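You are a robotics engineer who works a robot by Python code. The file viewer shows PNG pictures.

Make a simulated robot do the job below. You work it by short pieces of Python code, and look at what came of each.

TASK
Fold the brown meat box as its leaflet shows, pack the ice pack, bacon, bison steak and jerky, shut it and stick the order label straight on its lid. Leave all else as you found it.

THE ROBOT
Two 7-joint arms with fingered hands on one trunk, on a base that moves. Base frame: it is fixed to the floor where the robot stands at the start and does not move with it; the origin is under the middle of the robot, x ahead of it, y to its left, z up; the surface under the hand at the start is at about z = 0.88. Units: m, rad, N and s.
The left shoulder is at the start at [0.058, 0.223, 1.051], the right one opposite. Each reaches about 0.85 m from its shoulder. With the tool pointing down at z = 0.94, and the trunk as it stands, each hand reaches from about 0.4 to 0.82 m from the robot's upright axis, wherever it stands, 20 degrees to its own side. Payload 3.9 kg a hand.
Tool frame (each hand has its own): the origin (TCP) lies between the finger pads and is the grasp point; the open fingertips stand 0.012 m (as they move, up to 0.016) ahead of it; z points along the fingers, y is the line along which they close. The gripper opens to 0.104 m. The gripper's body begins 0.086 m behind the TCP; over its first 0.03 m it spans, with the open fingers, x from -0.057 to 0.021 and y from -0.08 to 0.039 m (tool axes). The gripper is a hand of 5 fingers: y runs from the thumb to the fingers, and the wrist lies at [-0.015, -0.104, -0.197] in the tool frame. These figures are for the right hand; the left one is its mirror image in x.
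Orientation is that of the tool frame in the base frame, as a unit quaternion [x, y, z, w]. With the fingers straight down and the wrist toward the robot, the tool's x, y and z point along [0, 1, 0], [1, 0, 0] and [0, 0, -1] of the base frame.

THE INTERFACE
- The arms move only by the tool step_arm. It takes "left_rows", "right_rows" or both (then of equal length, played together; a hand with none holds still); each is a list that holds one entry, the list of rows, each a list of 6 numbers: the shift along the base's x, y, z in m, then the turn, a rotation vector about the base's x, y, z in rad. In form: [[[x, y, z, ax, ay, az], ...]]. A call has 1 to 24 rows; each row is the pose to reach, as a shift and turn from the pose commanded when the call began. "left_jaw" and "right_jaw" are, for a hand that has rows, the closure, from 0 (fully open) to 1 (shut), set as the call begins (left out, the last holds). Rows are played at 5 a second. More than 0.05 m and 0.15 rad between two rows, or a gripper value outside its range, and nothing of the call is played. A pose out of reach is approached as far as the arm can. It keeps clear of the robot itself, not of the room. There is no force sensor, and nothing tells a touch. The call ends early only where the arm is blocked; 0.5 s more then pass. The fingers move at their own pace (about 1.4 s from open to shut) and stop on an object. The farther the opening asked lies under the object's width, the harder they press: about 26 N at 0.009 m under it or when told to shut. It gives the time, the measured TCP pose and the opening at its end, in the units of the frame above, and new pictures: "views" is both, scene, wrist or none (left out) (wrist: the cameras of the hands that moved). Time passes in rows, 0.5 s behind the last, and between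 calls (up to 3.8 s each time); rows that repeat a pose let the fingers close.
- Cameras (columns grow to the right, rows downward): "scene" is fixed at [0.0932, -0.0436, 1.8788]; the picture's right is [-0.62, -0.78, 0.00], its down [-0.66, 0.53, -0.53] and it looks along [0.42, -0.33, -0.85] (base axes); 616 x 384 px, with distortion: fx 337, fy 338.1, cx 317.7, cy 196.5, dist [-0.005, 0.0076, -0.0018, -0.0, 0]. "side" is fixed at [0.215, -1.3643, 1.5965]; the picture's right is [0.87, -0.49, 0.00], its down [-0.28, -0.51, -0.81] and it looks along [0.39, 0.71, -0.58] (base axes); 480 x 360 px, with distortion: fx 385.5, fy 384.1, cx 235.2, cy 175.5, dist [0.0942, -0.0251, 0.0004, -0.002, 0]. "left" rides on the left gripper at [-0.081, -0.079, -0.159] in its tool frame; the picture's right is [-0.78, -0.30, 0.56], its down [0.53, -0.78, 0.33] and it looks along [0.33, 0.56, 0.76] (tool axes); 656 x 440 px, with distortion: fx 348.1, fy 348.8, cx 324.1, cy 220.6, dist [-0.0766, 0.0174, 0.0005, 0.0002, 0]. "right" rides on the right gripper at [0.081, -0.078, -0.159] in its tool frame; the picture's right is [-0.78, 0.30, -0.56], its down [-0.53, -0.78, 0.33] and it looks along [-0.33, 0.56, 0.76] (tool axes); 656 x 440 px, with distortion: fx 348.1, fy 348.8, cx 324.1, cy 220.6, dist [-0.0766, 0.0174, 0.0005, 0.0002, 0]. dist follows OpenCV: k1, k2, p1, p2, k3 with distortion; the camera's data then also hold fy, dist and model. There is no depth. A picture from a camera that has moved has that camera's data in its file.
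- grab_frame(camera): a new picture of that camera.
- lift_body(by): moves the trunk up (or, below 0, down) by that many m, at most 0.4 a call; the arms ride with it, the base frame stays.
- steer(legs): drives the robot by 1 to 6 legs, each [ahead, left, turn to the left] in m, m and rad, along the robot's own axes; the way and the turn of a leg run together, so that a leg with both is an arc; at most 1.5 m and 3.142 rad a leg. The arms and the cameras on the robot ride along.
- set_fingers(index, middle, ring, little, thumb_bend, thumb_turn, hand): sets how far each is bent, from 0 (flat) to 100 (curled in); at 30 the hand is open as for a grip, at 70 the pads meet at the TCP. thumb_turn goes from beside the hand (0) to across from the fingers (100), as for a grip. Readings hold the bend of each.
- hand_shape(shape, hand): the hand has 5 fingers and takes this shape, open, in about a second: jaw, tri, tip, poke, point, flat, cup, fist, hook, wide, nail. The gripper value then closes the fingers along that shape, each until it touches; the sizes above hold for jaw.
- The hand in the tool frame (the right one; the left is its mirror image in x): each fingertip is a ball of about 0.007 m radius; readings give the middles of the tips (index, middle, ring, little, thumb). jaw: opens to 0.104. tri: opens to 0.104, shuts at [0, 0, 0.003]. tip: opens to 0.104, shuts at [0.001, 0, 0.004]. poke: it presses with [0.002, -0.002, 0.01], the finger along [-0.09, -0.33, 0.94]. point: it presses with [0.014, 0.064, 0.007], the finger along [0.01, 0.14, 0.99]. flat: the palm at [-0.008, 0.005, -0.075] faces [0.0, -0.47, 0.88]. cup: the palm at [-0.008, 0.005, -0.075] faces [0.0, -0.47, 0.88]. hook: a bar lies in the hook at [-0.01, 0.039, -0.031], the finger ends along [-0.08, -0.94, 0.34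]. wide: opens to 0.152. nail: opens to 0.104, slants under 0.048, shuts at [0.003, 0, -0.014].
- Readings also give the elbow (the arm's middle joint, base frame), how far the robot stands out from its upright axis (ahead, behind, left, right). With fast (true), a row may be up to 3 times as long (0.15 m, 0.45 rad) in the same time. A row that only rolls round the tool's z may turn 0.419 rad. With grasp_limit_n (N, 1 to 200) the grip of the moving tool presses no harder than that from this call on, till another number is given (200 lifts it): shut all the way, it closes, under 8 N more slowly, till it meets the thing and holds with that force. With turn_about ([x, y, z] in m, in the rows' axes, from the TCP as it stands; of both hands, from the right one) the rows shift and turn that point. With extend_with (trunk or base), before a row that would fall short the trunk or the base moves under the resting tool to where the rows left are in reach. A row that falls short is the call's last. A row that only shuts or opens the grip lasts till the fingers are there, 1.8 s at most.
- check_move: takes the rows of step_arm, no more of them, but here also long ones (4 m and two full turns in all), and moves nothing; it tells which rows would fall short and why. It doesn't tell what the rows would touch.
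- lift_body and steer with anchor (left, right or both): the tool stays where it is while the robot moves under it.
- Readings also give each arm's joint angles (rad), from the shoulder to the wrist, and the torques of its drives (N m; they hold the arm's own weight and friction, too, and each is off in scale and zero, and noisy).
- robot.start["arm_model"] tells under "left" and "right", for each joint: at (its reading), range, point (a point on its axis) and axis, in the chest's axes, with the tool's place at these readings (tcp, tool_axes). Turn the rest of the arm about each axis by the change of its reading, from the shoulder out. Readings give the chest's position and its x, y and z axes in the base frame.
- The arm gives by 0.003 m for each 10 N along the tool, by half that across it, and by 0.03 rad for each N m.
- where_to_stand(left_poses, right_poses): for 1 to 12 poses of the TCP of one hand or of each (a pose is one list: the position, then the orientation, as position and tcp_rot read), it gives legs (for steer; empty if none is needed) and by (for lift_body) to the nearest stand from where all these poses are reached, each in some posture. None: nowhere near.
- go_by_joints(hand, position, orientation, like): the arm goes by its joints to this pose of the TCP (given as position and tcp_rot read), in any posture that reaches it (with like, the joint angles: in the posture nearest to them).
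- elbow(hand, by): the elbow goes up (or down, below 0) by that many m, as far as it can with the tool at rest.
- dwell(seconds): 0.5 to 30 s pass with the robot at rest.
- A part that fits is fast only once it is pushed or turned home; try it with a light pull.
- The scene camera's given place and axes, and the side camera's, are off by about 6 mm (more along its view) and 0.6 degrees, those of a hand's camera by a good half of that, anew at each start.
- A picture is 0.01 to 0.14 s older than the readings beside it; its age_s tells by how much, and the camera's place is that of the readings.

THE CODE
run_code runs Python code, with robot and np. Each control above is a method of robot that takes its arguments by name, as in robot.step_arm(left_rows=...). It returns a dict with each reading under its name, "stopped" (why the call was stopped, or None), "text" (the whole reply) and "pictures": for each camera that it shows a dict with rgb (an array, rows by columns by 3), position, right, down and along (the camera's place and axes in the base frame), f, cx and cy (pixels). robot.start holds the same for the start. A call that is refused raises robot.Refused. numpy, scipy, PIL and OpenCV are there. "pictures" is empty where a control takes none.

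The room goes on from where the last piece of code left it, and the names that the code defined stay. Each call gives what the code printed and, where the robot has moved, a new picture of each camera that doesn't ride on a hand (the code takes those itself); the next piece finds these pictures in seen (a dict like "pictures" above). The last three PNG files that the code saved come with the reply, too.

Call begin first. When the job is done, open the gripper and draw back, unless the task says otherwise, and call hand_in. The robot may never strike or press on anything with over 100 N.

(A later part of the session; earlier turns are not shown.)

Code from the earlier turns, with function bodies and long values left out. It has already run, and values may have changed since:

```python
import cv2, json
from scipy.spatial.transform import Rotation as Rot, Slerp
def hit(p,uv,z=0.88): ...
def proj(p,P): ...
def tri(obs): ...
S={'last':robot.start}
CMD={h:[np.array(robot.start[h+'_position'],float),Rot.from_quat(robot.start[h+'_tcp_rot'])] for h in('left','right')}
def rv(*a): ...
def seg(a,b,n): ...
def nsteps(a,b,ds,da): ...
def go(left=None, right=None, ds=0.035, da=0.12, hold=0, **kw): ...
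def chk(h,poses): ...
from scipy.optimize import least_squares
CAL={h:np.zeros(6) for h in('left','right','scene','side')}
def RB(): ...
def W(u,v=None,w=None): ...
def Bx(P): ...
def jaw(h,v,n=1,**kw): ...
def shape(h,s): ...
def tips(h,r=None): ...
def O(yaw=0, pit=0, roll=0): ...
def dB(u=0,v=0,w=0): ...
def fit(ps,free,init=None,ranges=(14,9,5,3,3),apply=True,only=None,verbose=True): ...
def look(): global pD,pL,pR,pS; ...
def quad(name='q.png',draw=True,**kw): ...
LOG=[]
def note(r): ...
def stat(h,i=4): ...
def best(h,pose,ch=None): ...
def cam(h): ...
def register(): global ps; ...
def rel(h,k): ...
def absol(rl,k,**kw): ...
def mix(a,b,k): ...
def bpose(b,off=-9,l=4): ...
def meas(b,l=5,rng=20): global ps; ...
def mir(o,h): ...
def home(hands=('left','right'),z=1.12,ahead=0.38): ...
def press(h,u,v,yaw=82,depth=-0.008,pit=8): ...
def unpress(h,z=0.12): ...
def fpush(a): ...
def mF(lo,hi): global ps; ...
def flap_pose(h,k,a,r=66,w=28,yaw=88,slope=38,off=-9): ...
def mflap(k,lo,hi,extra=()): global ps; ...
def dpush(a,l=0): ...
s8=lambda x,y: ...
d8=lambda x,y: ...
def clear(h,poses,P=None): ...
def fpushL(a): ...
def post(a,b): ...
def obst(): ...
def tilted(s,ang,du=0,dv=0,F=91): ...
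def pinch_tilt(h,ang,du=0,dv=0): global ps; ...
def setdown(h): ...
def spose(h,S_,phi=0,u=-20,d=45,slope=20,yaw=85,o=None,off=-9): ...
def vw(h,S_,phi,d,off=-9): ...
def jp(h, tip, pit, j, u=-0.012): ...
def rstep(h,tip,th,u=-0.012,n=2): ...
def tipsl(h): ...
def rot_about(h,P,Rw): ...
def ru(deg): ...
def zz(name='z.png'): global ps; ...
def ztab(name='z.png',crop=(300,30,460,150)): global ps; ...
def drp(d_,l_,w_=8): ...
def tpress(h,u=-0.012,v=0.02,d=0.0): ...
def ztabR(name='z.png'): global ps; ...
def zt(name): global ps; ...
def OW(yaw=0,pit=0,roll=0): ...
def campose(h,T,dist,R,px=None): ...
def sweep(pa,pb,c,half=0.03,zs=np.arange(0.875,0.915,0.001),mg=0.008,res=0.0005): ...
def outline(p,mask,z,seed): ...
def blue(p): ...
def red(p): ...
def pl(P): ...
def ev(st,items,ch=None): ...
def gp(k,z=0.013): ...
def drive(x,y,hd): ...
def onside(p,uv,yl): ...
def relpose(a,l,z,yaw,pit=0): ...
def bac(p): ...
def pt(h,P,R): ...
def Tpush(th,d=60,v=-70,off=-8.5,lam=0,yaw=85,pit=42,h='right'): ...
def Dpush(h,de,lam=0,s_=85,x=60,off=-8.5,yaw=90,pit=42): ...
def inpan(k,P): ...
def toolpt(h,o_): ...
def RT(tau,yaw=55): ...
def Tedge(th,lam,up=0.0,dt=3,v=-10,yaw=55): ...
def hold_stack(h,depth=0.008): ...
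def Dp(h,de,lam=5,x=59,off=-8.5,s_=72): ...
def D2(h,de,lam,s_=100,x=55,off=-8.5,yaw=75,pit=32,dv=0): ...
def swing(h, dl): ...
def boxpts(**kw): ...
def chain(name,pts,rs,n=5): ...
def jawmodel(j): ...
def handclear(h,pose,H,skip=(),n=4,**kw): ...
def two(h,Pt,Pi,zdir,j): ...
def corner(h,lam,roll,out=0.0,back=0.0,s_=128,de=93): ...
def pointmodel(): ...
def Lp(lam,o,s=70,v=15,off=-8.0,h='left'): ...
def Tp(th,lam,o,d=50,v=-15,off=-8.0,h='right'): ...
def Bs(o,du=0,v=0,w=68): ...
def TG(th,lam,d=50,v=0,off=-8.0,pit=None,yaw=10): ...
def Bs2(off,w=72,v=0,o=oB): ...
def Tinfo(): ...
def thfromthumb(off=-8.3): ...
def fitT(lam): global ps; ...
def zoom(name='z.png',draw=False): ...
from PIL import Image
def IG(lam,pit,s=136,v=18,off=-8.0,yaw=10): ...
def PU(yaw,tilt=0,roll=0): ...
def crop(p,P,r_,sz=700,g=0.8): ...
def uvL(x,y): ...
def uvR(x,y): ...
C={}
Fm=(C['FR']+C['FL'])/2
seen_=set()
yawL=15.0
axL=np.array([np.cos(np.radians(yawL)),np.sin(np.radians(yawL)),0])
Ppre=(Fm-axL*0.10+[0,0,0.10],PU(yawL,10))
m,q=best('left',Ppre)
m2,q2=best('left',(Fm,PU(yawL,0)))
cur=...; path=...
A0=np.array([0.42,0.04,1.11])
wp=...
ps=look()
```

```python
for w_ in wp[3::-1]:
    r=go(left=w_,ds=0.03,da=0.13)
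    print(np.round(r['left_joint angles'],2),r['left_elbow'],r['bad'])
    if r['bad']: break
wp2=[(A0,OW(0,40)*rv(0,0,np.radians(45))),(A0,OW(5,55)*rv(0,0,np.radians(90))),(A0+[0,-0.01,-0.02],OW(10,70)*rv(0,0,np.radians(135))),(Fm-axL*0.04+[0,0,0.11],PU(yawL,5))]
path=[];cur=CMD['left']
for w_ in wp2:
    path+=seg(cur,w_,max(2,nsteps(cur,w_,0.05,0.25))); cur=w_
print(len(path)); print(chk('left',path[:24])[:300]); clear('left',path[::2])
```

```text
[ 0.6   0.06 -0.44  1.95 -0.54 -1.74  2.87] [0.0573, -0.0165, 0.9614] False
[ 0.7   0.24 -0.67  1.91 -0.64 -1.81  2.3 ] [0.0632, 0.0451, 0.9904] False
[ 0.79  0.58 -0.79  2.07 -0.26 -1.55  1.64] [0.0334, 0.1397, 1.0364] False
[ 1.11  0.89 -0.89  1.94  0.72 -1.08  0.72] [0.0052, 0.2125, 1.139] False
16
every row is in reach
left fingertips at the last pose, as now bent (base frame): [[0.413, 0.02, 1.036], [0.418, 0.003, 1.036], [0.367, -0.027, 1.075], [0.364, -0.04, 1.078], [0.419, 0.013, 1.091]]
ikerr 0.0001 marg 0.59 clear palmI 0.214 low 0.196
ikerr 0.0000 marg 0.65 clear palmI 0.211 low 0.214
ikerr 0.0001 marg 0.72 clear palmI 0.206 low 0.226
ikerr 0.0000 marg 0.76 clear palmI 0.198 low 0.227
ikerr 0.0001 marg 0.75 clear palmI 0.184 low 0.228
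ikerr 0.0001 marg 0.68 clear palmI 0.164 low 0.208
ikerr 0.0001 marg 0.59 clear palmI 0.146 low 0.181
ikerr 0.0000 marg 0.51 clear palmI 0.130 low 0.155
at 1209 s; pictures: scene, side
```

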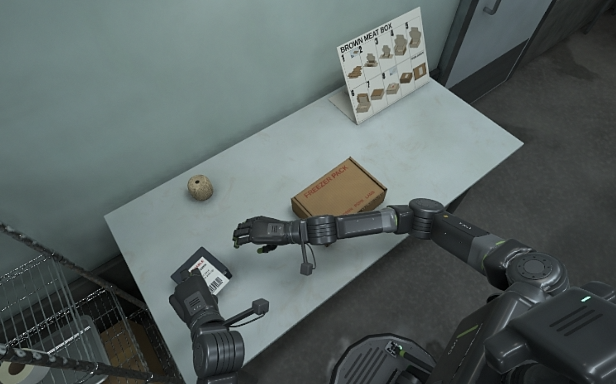

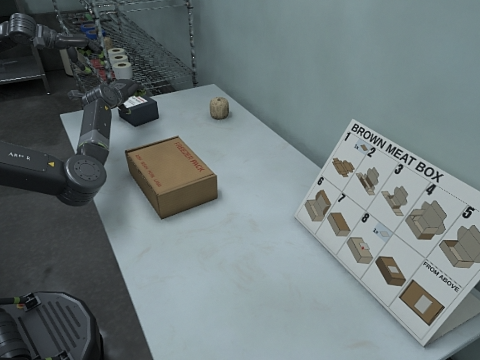

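```python
for w_ in wp2:
    r=go(left=w_,ds=0.03,da=0.13)
    print(np.round(r['left_joint angles'],2),r['left_elbow'],r['bad'])
    if r['bad']: break
else:
    r=go(left=[(Fm-axL*0.045+[0,0,0.03],PU(yawL,0)),(Fm-axL*0.04,PU(yawL,0))],ds=0.015,hold=2,jaw={'left':0.7})
    print(np.round(r['left_joint angles'],2),r['left_elbow'],r['bad']); print((tips('left')*1000).round(1), r['left_fingertips'])
ps=look(); Image.fromarray(np.hstack([ps[0]['rgb'],ps[1]['rgb']])).save('m.png')
```

```text
[ 1.16  1.05 -1.05  1.82  1.43 -0.54 -0.52] [-0.0349, 0.2365, 1.1659] False
[ 1.18  1.01 -1.01  1.75  1.7  -0.75 -1.51] [-0.0191, 0.2296, 1.1666] False
[ 1.31  0.96 -1.19  1.88  1.28 -0.94 -1.78] [0.0044, 0.2248, 1.1806] False
[ 1.38  0.77 -1.47  2.03  0.61 -1.36 -1.8 ] [0.057, 0.194, 1.1792] False
[ 1.16  0.74 -1.61  1.93  0.21 -1.2  -1.61] [0.0467, 0.1817, 1.1233] False
[[415.1  20.7 932.4]
 [419.4   2.6 931.8]
 [365.3 -28.  959.4]
 [362.2 -39.9 961.8]
 [416.5  11.6 977.7]] [[-0.0093, 0.0216, 0.0042], [0.0093, 0.0222, 0.0037], [0.0253, -0.0057, -0.0562], [0.036, -0.0081, -0.0622], [0.0, -0.0237, 0.0035]]
at 1218 s; pictures: scene, side, m.png
```

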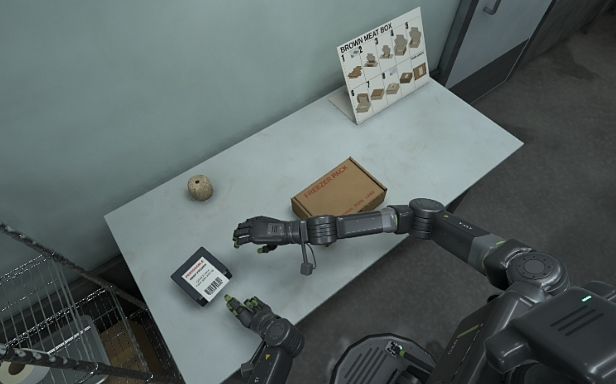

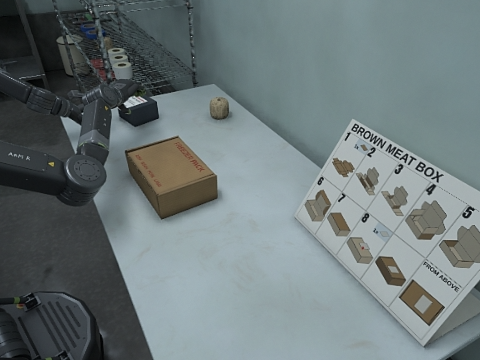

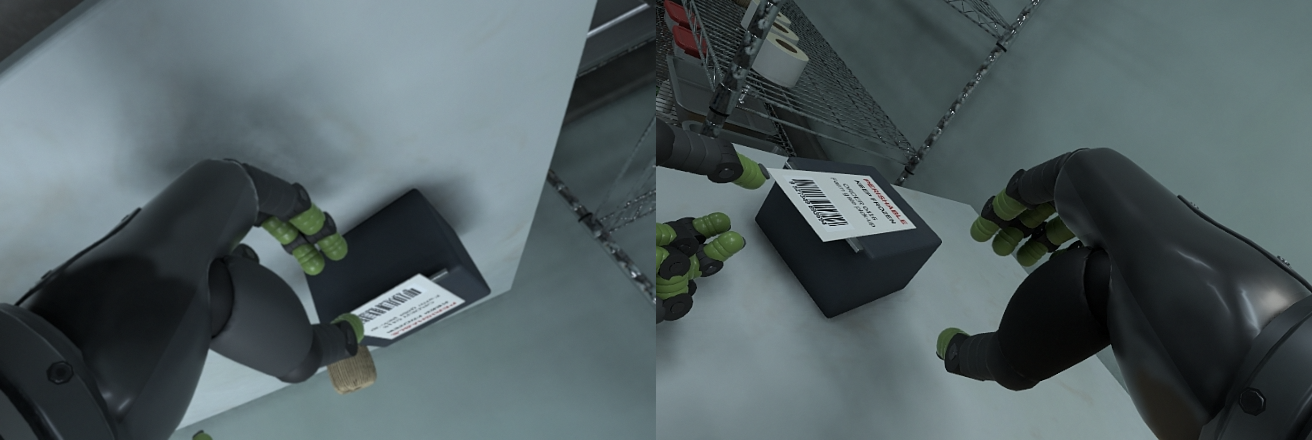

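```python
def markv(ps_,Ps,T,r_=110,name='z.png',sz=720):
    out=[]
    for p in ps_:
        c=proj(p,np.array([T]))[0]; x0=int(np.clip(c[0]-r_,0,p['rgb'].shape[1]-2*r_)); y0=int(np.clip(c[1]-r_,0,p['rgb'].shape[0]-2*r_))
        im=cv2.resize(p['rgb'][y0:y0+2*r_,x0:x0+2*r_],(sz,sz),interpolation=cv2.INTER_CUBIC); im=(255*(im/255.)**0.8).astype(np.uint8)
        if Ps is not None:
            for q in (proj(p,np.array(Ps))-[x0,y0]+0.5)*sz/(2*r_):
                if np.isfinite(q).all(): cv2.circle(im,(int(q[0]),int(q[1])),3,(255,0,0),-1)
        print('crop',x0,y0,'scale %.3f'%(sz/(2*r_))); out.append(im)
    Image.fromarray(np.hstack(out)).save(name)
cor=[C[k] for k in('FL','FR','BR','BL')]
markv(ps[:2],cor+list(tips('left')[[0,1,4]]),Fm+axL*0.02,name='z0.png')
Pg=Fm+axL*0.0085-[0,0,0.0012]
go(left=(Pg,PU(yawL,0)),ds=0.008,hold=1)
print((np.array(S['last']['left_position'])-Pg)*1000)
ps=look(); markv(ps[:2],cor+list(tips('left')[[0,1,4]]),Fm+axL*0.02)
```

```text
crop 270 191 scale 3.273
crop 48 95 scale 3.273
[-1.0834  1.6019 -1.7   ]
crop 236 181 scale 3.273
crop 48 94 scale 3.273
at 1220 s; pictures: scene, side, z0.png, z.png
```

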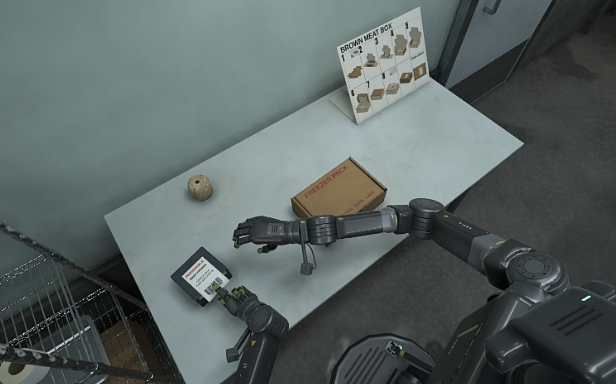

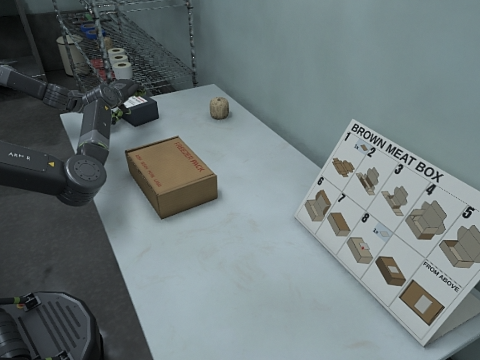

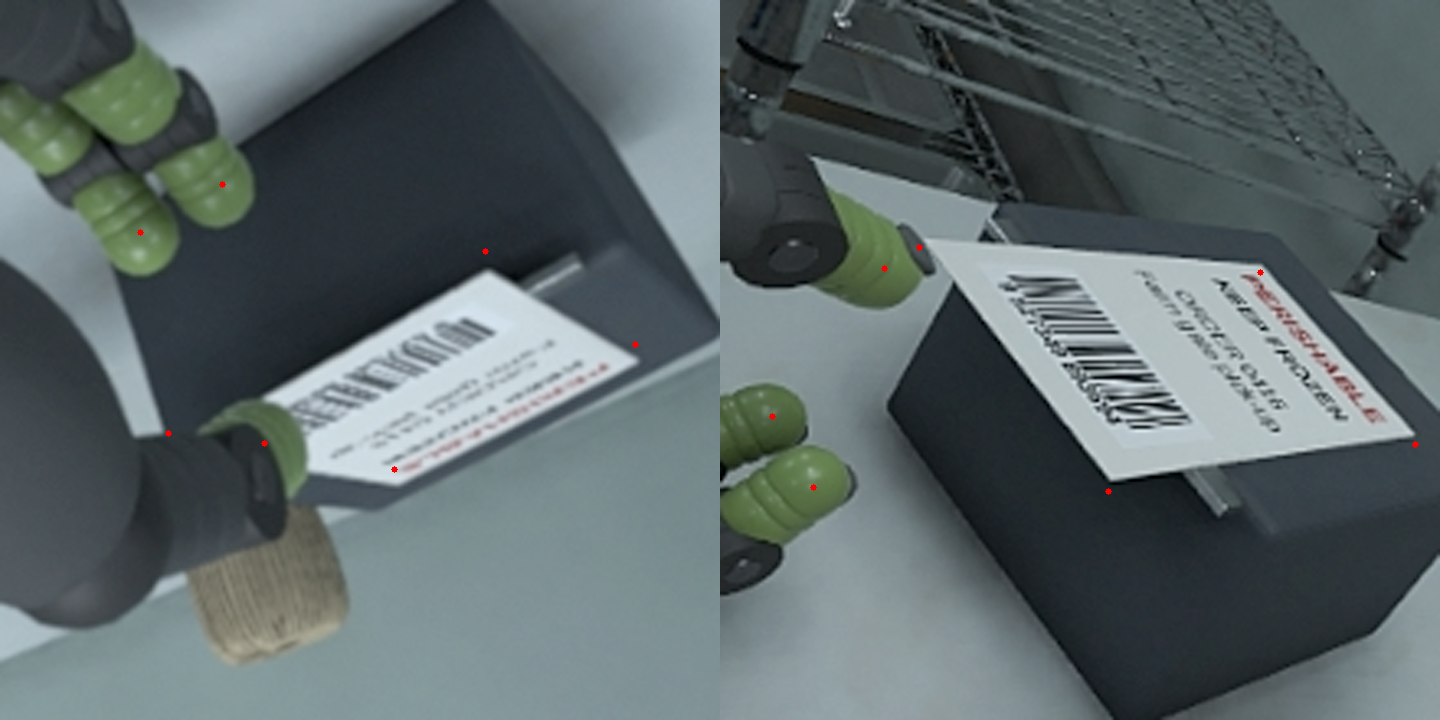

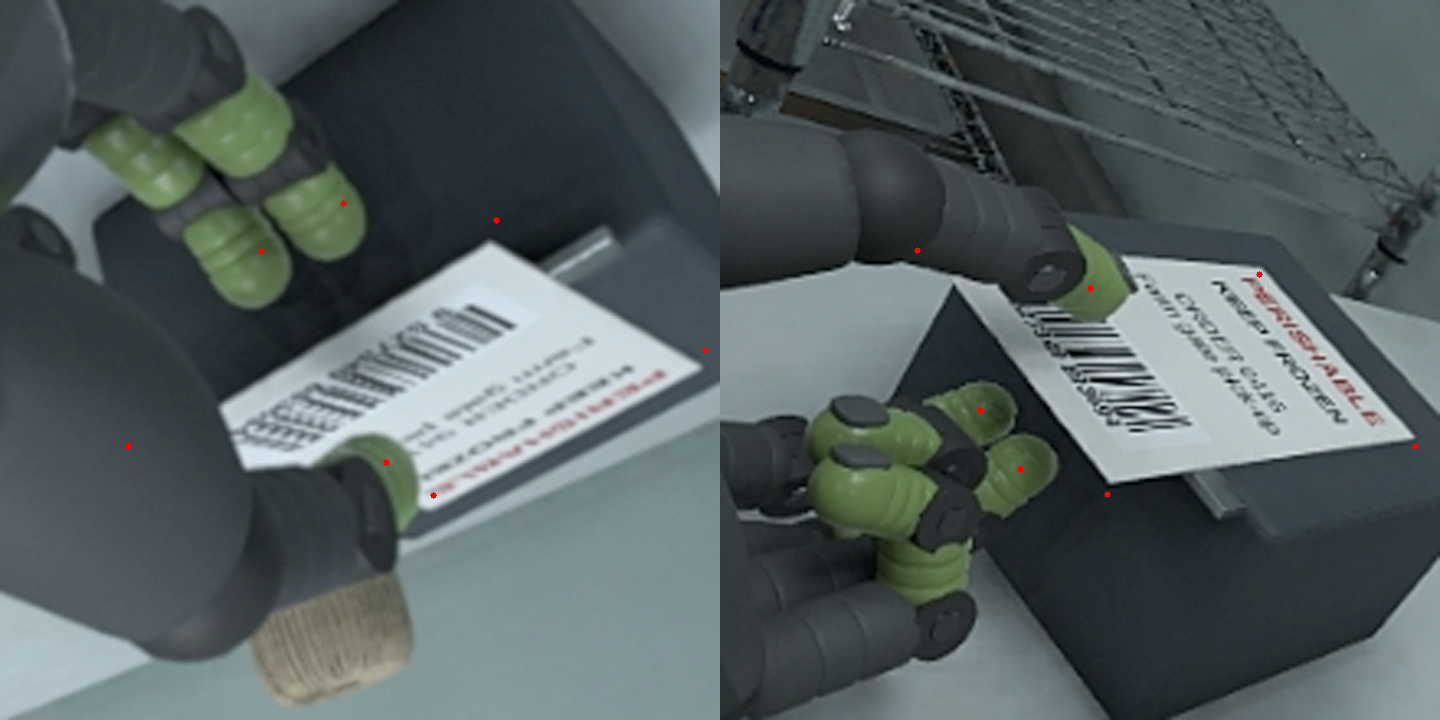

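```python
def uvc(x,y,x0,y0,s,xo=0): return (x0+(x-xo+0.5)/s-0.5,y0+(y+0.5)/s-0.5)
s_=720/220
for k,a,b in [('BL',(702,367),(1259,264)),('BR',(425,512),(1415,437)),('idx',(331,224),(983,414)),('mid',(253,270),(1024,469)),('th',(378,478),(1097,287))]:
    X,e=tri([(ps[0],uvc(*a,236,181,s_)),(ps[1],uvc(*b,48,94,s_,720))]); print(k,(X*1000).round(1),(e*1000).round(1))
print((tips('left')[[0,1,4]]*1000).round(1))
for z in(0.954,0.956,0.958):
    print(z,'FL by left',(hit(ps[0],uvc(489,240,236,181,s_),z)*1000).round(1),'FR by right',(hit(ps[1],uvc(1108,483,48,94,s_,720),z)*1000).round(1))
print(CAL)
```

```text
BL [550.   85.3 958.5] [0.3 0.3]
BR [568.5  11.3 958.9] [0.4 0.4]
idx [461.3  31.4 932. ] [0.7 0.7]
mid [465.8  14.3 931.5] [0.4 0.4]
th [463.6  23.8 976.6] [0.1 0.1]
[[462.3  34.9 929.3]
 [466.5  16.8 928.7]
 [463.8  25.8 974.6]]
0.954 FL by left [448.4  55.8 954. ] FR by right [464.7 -12.6 954. ]
0.956 FL by left [444.   55.9 956. ] FR by right [462.9 -14.7 956. ]
0.958 FL by left [439.6  56.  958. ] FR by right [461.  -16.9 958. ]
{'left': array([-0.0029, -0.0004, -0.0009,  0.0045, -0.0006, -0.0028]), 'right': array([-0.0004,  0.0013,  0.0039, -0.0005, -0.0033,  0.0033]), 'scene': array([-0.0002,  0.002 , -0.0064,  0.008 ,  0.0029,  0.0039]), 'side': array([ 0.0038,  0.0008, -0.0007,  0.0028,  0.0041,  0.0012])}
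at 1220 s; pictures: none, as the robot has not moved
```

```python
go(left=(CMD['left'][0]+[0.0015,0,0.003],None),ds=0.004,hold=1)
r=jaw('left',0.88,n=4); print((tips('left')[[0,1,4]]*1000).round(1),r['left_opening'])
ps=look(); markv(ps[:2],None,Fm+axL*0.02,name='z0.png')
r=jaw('left',1.0,n=8,grasp_limit_n=10); print((tips('left')[[0,1,4]]*1000).round(1),r['left_opening'],r['left_fingertips'])
ps=look(); markv(ps[:2],None,Fm+axL*0.02)
```

```text
[[464.1  33.5 941.8]
 [469.   17.  941.4]
 [465.1  25.2 966.1]] 0.0113
crop 232 175 scale 3.273
crop 48 95 scale 3.273
[[463.9  32.7 949.8]
 [468.7  16.9 949. ]
 [465.7  24.3 961.4]] 0.0 [[-0.0074, 0.005, 0.0032], [0.0091, 0.0058, 0.0039], [0.0248, -0.0067, -0.0645], [0.0371, -0.0068, -0.0683], [0.0012, -0.0066, 0.0029]]
crop 231 175 scale 3.273
crop 48 95 scale 3.273
at 1224 s; pictures: scene, side, z0.png, z.png
```

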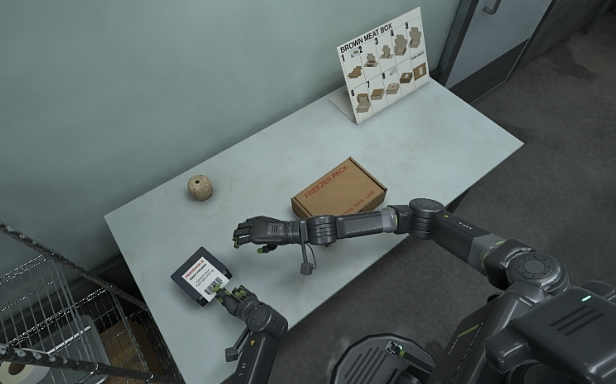

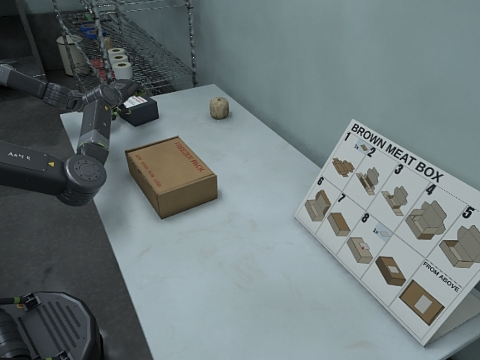

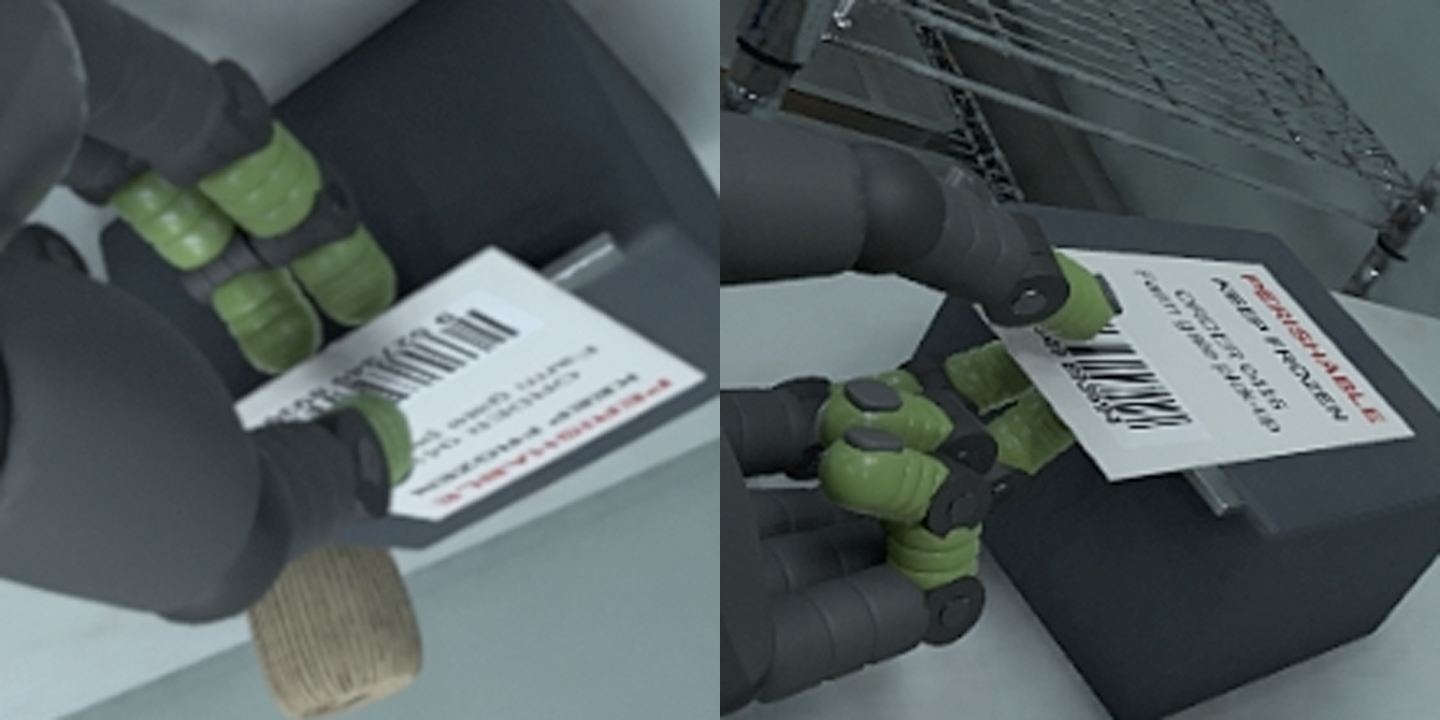

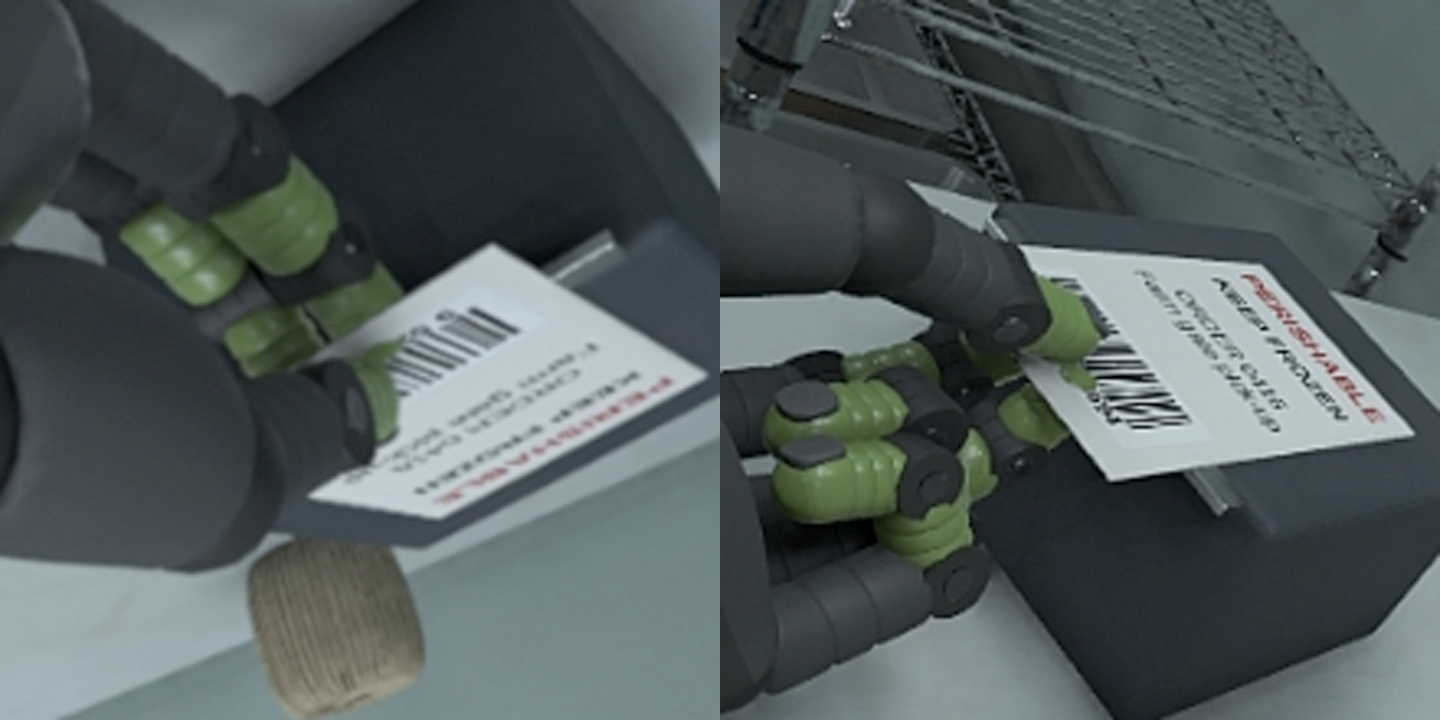

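```python
P0=CMD['left'][0].copy()
go(left=[(P0-axL*0.004+[0,0,0.003],None),(P0-axL*0.012+[0,0,0.010],None)],ds=0.002,hold=2)
print((np.array(S['last']['left_position'])-CMD['left'][0])*1000,S['last']['left_fingertips'])
ps=look(); markv(ps[:2],None,Fm+axL*0.02)
```

```text
[ 0.3077  0.8077 -0.6   ] [[-0.0073, 0.006, 0.0033], [0.0091, 0.0058, 0.0039], [0.025, -0.0051, -0.065], [0.0371, -0.0046, -0.0706], [0.0, -0.0049, 0.0028]]
crop 236 163 scale 3.273
crop 48 95 scale 3.273
at 1227 s; pictures: scene, side, z.png
```

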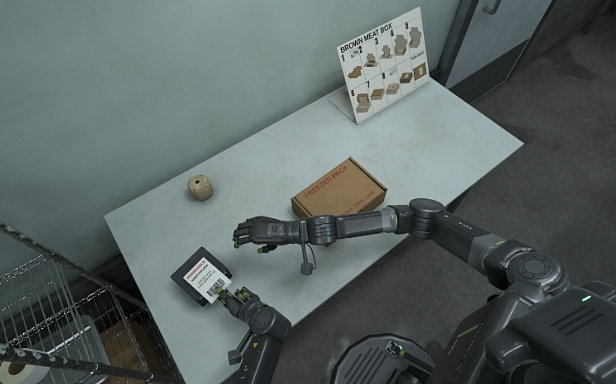

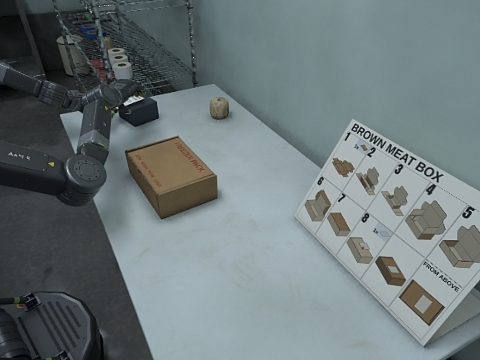

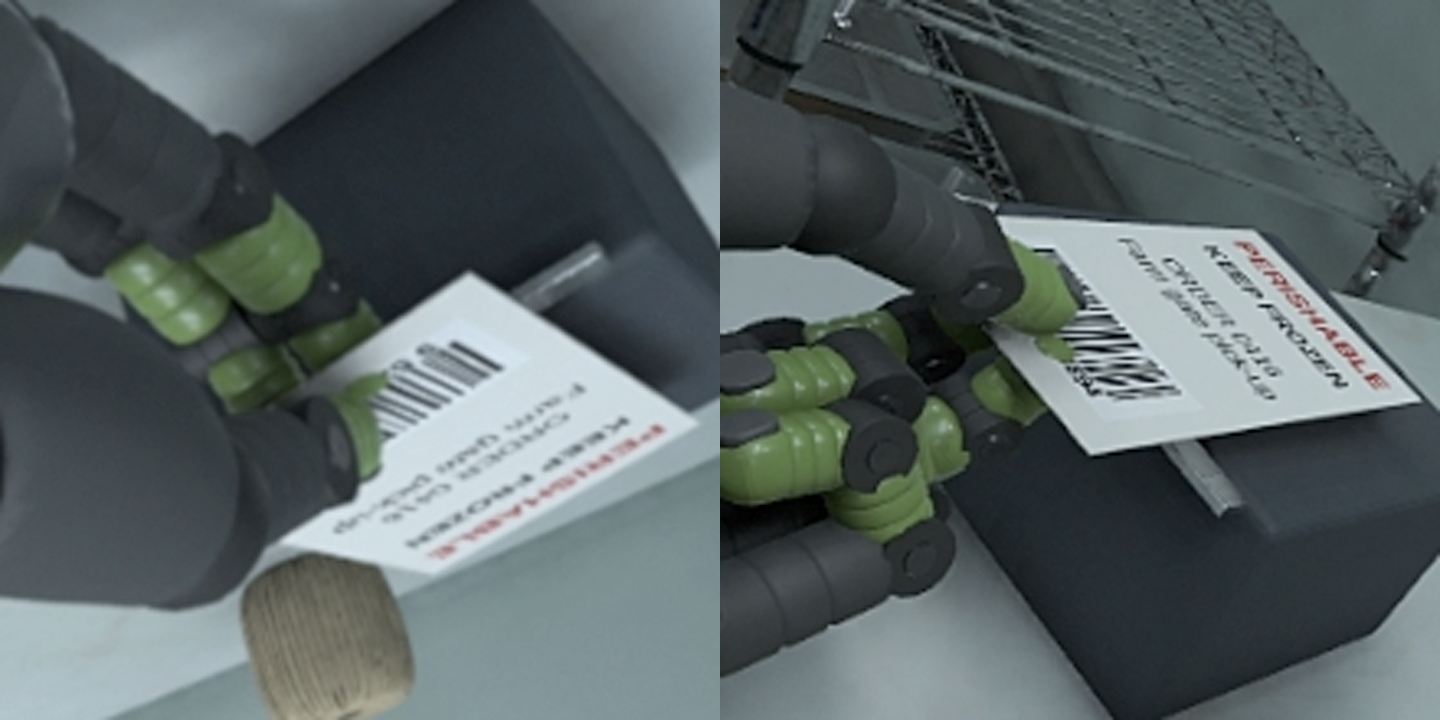

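```python
go(left=(P0-axL*0.02+[0,0,0.05],None),ds=0.012,hold=1)
Tl2=CMD['left'][0]+axL*0.055
PRv=campose('right',Tl2,0.30,OW(45,10),px=(200,220)); print(PRv[0],chk('right',PRv)[:60])
go(right=PRv,ds=0.025,hold=2)
ps=look(); markv(ps[:2],None,Tl2,r_=120)
```

```text
[ 0.4952 -0.063   1.1072] every row is in reach
right fingertips at the last pose, as 
crop 257 180 scale 3.000
crop 76 95 scale 3.000
at 1230 s; pictures: scene, side, z.png
```

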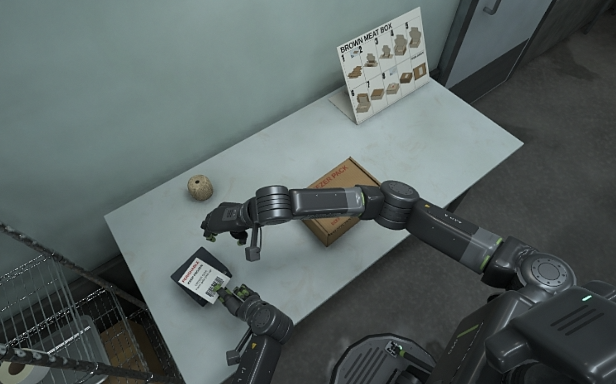

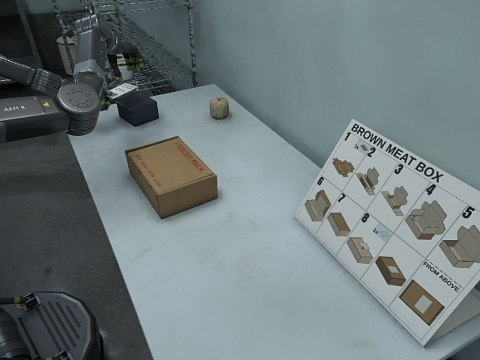

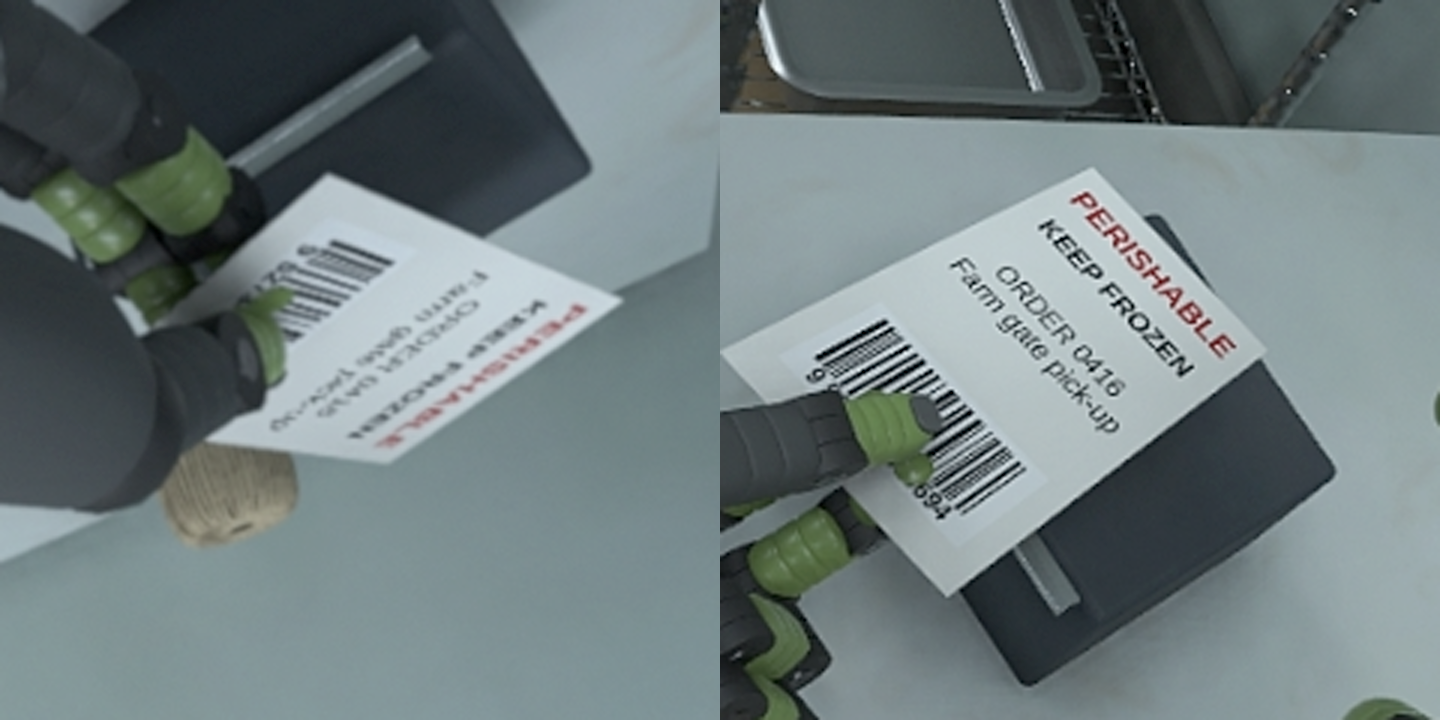

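```python
LW,LL=0.0769,0.1151
Lc={'FL':(-LL/2,LW/2,0),'FR':(-LL/2,-LW/2,0),'BR':(LL/2,-LW/2,0),'BL':(LL/2,LW/2,0)}
def toolpose(h='left'): r=S['last']; return np.array(r[h+'_position']),Rot.from_quat(r[h+'_tcp_rot'])
def labfit(obs,x0):
    def res(x): return np.concatenate([proj(p,np.array([x[:3]+Rot.from_rotvec(x[3:]).apply(Lc[k])]))[0]-np.array(uv) for p,k,uv in obs])
    s=least_squares(res,x0); return s.x,s.fun
def labrep(x,h='left'):
    p,R=toolpose(h); Rl=Rot.from_rotvec(x[3:]); print('world c',(x[:3]*1000).round(1),'ypr',Rl.as_euler('ZYX',degrees=True).round(1))
    Rn=R*(PU(0).inv()); print('in hand: front mid',(Rn.inv().apply(x[:3]+Rl.apply([-LL/2,0,0])-p)*1000).round(1),'ypr',(Rn.inv()*Rl).as_euler('ZYX',degrees=True).round(1))
obs=[(ps[0],k,uvc(*a,257,180,3)) for k,a in[('FL',(329,173)),('BL',(623,300)),('BR',(388,463))]]+[(ps[1],k,uvc(*a,76,95,3,720)) for k,a in[('FL',(719,353)),('FR',(947,597)),('BR',(1268,350)),('BL',(1093,167))]]
xl,f=labfit(obs,np.r_[Tl2,0,0,0.26]); print(f.round(1)); labrep(xl)
print(S['last']['left_fingertips'])
note(robot.dwell(seconds=2))
ps=look(); markv(ps[:2],[xl[:3]+Rot.from_rotvec(xl[3:]).apply(v) for v in Lc.values()],Tl2,r_=130)
```

```text
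[ 0.6 -0.   0.9 -1.4  0.3  0.1 -1.4 -0.4  0.6  1.8  2.   0.7  0.6 -0. ]
world c [ 482.2   35.6 1009.1] ypr [23.8 -3.5 -5. ]
in hand: front mid [-15.3  -2.7   1.3] ypr [ 9.2 -3.3 -4.8]
[[-0.0073, 0.006, 0.0033], [0.0098, 0.0056, 0.0028], [0.0246, -0.004, -0.0649], [0.0371, -0.0046, -0.0706], [-0.0003, -0.0052, 0.0027]]
crop 247 171 scale 2.769
crop 66 85 scale 2.769
at 1232 s; pictures: scene, side, z.png
```

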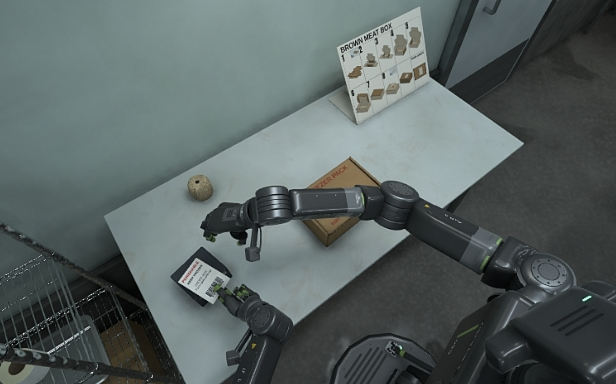

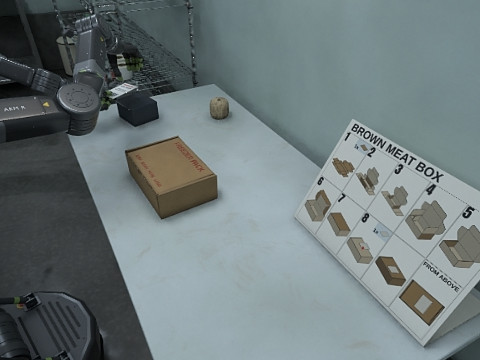

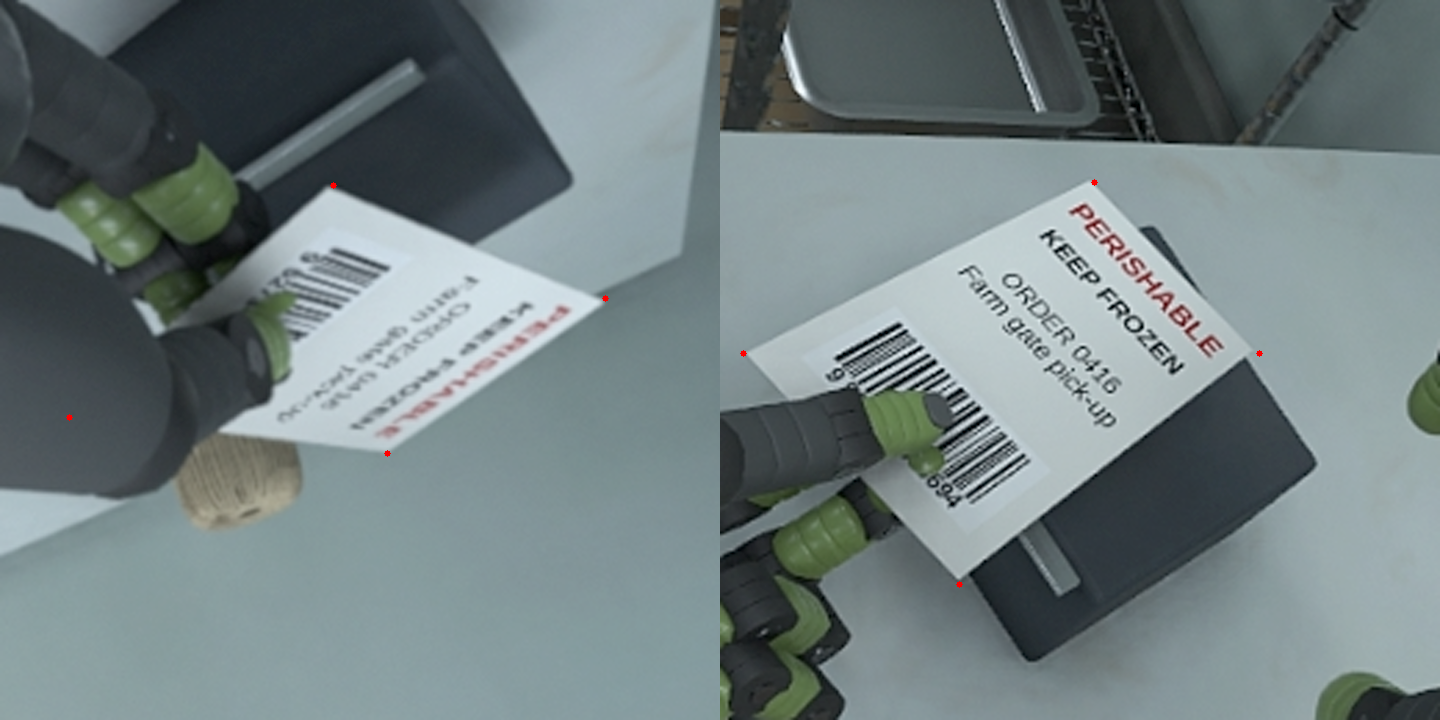

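```python
p,R=toolpose(); LABT=[R.inv().apply(xl[:3]-p),R.inv()*Rot.from_rotvec(xl[3:])]   # label pose in the tool frame
VL=-0.018; UC=0.001; WL=0.0835
def labpose(tilt,h=0.0,du=0,dv=0,dyaw=0,roll=0):
    # far edge middle at its final place, h above the lid
    Rl=RB()*rv(0,0,np.radians(dyaw))*rv(0,np.radians(tilt),0)*rv(np.radians(roll),0,0); E=W(UC+LL/2+du,VL+dv,WL+h); return E-Rl.apply([LL/2,0,0]),Rl
def handfor(c,Rl): R=Rl*LABT[1].inv(); return (c-R.apply(LABT[0]),R)
def pin(o,h=0.0,d=0.006): return pt('right',W(UC+LL/2-d,VL,WL+0.007+h),O(*o))
Pp=handfor(*labpose(24)); print((Bx(Pp[0])*1000).round(1))
H1=[q for q in jawmodel(1.0) if not q[0].startswith(('ring','lit'))]
for t in(18,21,24,27): print(t,handclear('left',handfor(*labpose(t)),H1,n=3))
for st in [(-0.09,-0.29,0.25),(-0.09,-0.45,0),(-0.12,-0.5,0),(-0.15,-0.55,0),(-0.12,-0.6,0.1),(-0.15,-0.55,0.25),(-0.15,-0.62,0.3),(-0.12,-0.45,0.15)]:
    print(st,ev(st,[('left',Pp),('left',(Pp[0]+dB(-0.08,0,0.0),Pp[1])),('left',(Pp[0]+[0,0,0.08],Pp[1]))]),ev(st,[('right',pin(o)) for o in((45,5),(60,5),(75,10))]))
```

```text
[-33.4 -17.4 122. ]
18 [('mid1', 'lid', 0), ('idx1', 'lid', 0), ('mid0', 'F', 5)]
21 [('mid1', 'lid', 6), ('idx1', 'lid', 6), ('mid0', 'F', 12)]
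24 [('mid1', 'lid', 13), ('idx1', 'lid', 13), ('mid0', 'F', 19)]
27 [('idx1', 'lid', 19), ('mid1', 'lid', 19), ('mid0', 'F', 26)]
(-0.09, -0.29, 0.25) [-1 -1 -1] [1.03 0.97 0.72]
(-0.09, -0.45, 0) [0.63 0.62 0.62] [0.87 0.77 0.4 ]
(-0.12, -0.5, 0) [0.74 0.66 0.73] [ 0.67  0.53 -1.  ]
(-0.15, -0.55, 0) [0.79 0.7  0.78] [ 0.4 -1.  -1. ]
(-0.12, -0.6, 0.1) [0.8  0.61 0.79] [ 0.57  0.45 -1.  ]
(-0.15, -0.55, 0.25) [0.48 0.62 0.48] [ 0.88  0.74 -1.  ]
(-0.15, -0.62, 0.3) [0.55 0.73 0.52] [ 0.77  0.65 -1.  ]
(-0.12, -0.45, 0.15) [0.41 0.49 0.41] [0.99 0.94 0.46]
at 1232 s; pictures: none, as the robot has not moved
```

```python
pl_ref=cam('left')
go(right=relpose(0.52,-0.15,1.14,35,8),ds=0.03)
shape('right','point')
go(left=(CMD['left'][0]+[0,0,0.07],None),ds=0.012,hold=1)
drive(-0.11,-0.52,0.07)
register()
p,R=toolpose(); c_=p+R.apply(LABT[0]); Rl=R*LABT[1]
markv(ps[:2],[c_+Rl.apply(v) for v in Lc.values()],c_,r_=130); quad('q.png',True)
```

```text
base [-0.1075, -0.5172, 0.074] None [0.604, 0.34, 0.497, 0.511]
fit n 529 med 1.19 x=497.1(0.1) y=-435.4(0.1) th=4.0(0.1)
fit n 522 med 0.24 x=495.9(0.4) y=-437.9(0.5) th=4.0(0.2)
crop 249 167 scale 2.769
crop 61 0 scale 2.769
at 1240 s; pictures: scene, side, z.png, q.png
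```

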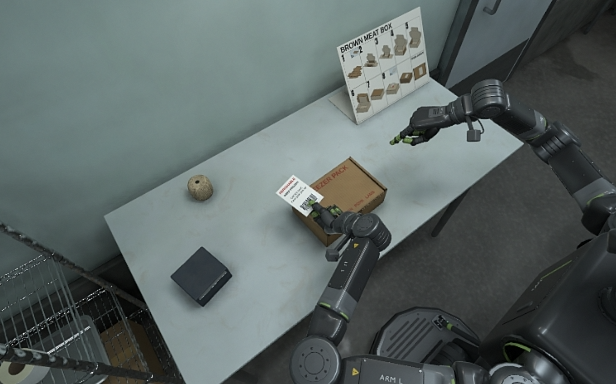

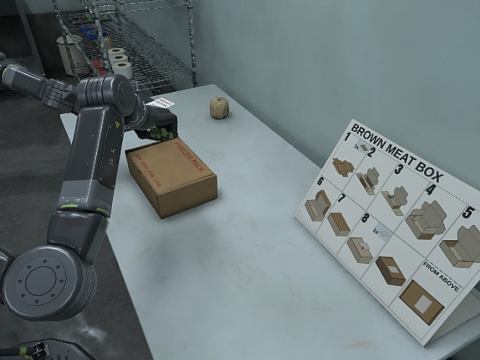

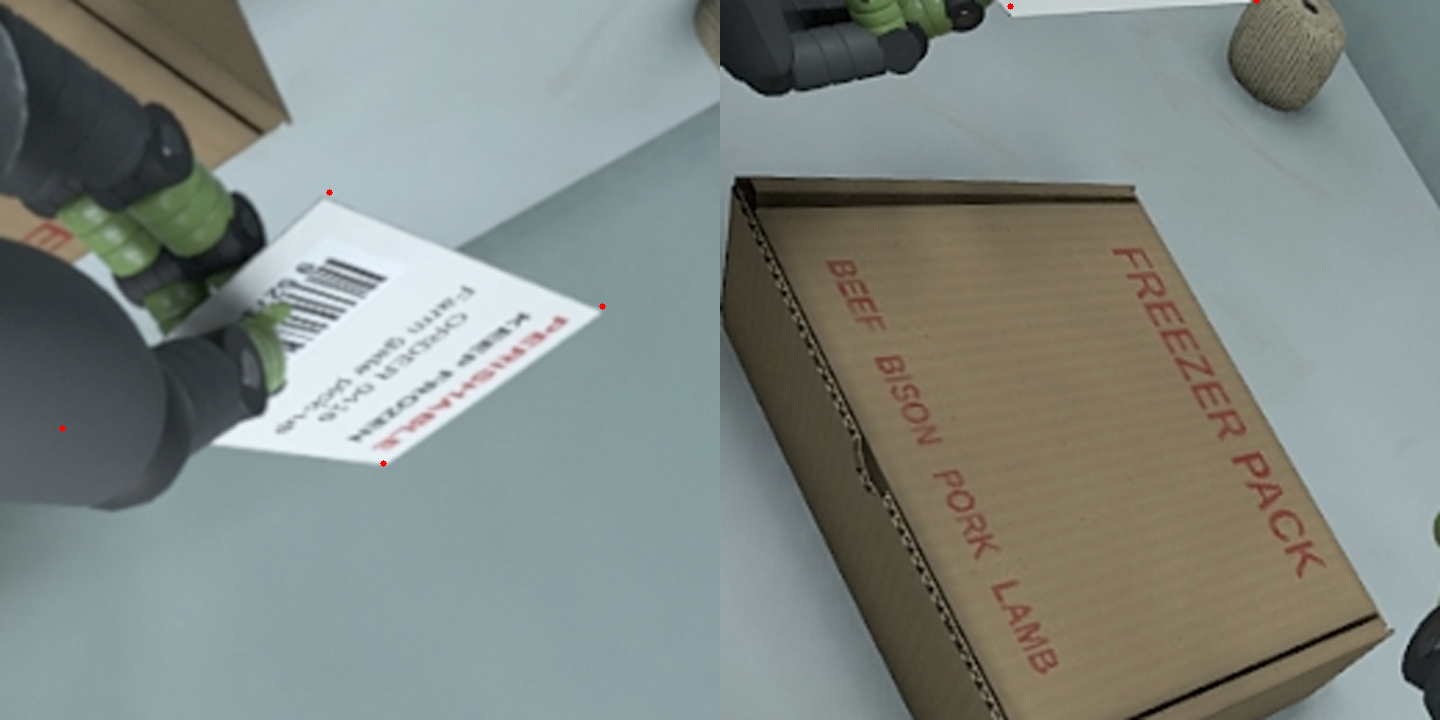

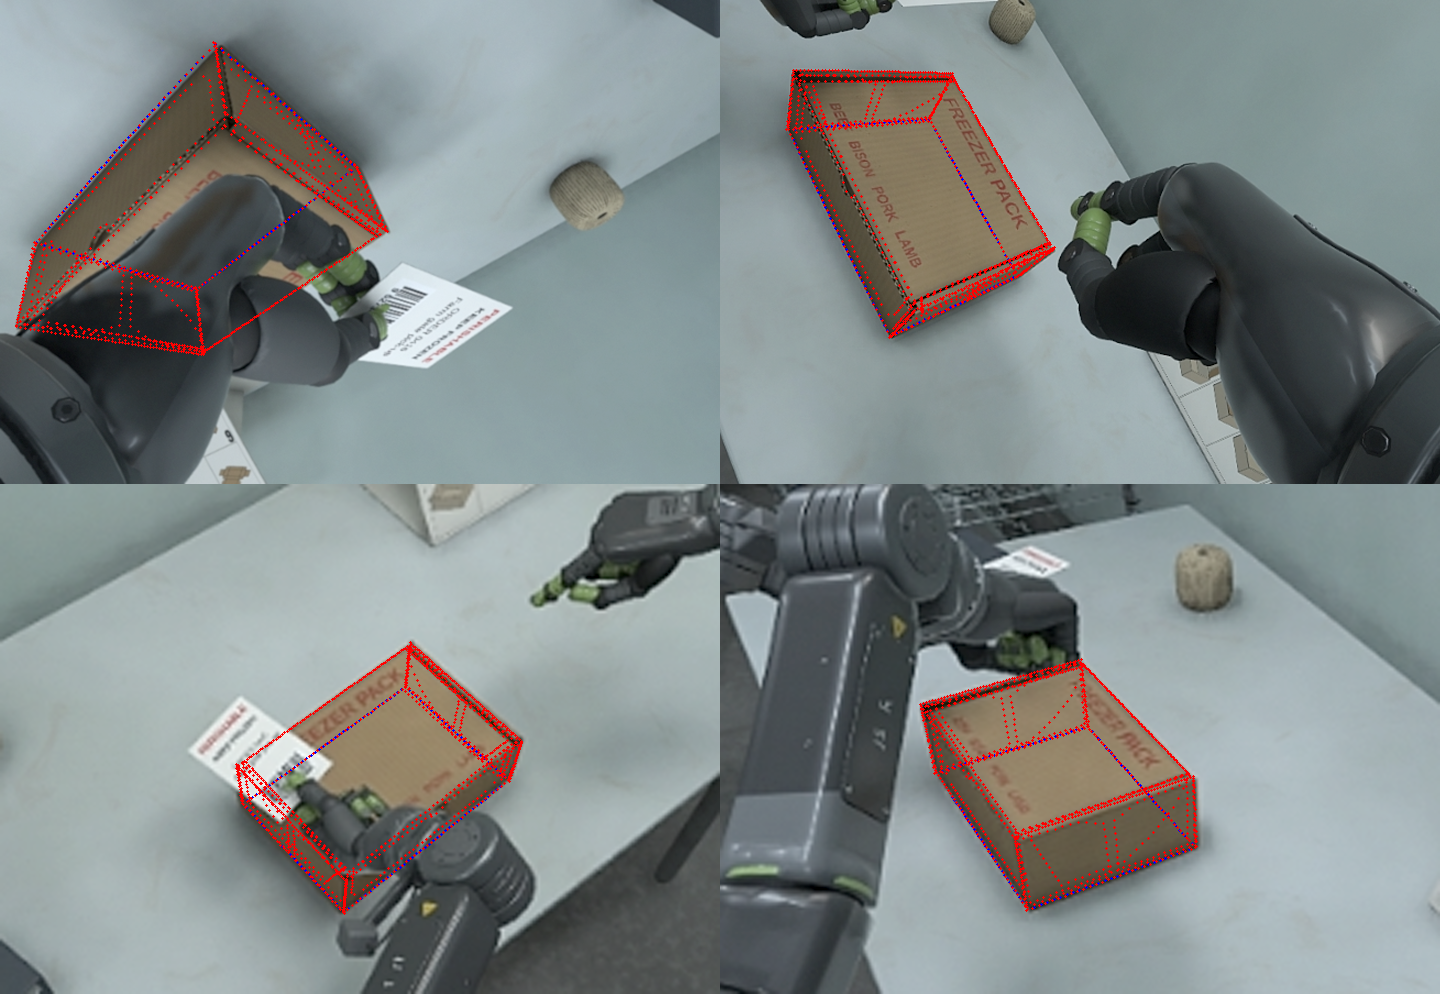

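```python
pref=ps[1]
oP_=(60,5,0)
Ph=handfor(*labpose(22,h=0.025))
PRh=pin(oP_,h=0.075,d=-0.03); PRh=(PRh[0]+dB(0,-0.04,0),PRh[1])
print(chk('left',[(Ph[0]+[0,0,0.05],Ph[1]),Ph])[:60],chk('right',PRh)[:60])
go(left=[(Ph[0]+[0,0,0.05],Ph[1]),Ph],ds=0.015,da=0.06,hold=1)
go(right=PRh,ds=0.025,hold=2)
stat('left');stat('right',0)
ps=look()
fit(ps[1:2],['x','y','th','dz'],apply=False); fit(ps[0:1],['x','y','th'],apply=False)
p,R=toolpose(); c_=p+R.apply(LABT[0]); Rl=R*LABT[1]
markv(ps[:2],[c_+Rl.apply(v) for v in Lc.values()],c_,r_=130); quad('q.png',True)
```

```text
every row is in reach
left fingertips at the last pose, as n every row is in reach
right fingertips at the last pose, as 
l err [ 1.9 -0.1  0.2] tip [-28.9 -17.4 147.2] tq [12.89, -0.67, 5.21, -0.18, -0.47, 0.34, -0.07]
r err [-0.  -1.6 -1.1] tip [ 86.4 -62.5 162. ] tq [18.9, 0.42, 3.35, 5.16, 0.65, 0.44, 0.05]
fit n 202 med 0.52 x=497.4(0.2) y=-437.0(0.1) th=4.0(0.1) dz=2.2(0.3)
fit n 120 med 0.96 x=501.1(0.2) y=-435.4(0.1) th=3.9(0.1)
crop 249 167 scale 2.769
crop 52 5 scale 2.769
at 1248 s; pictures: scene, side, z.png, q.png
```

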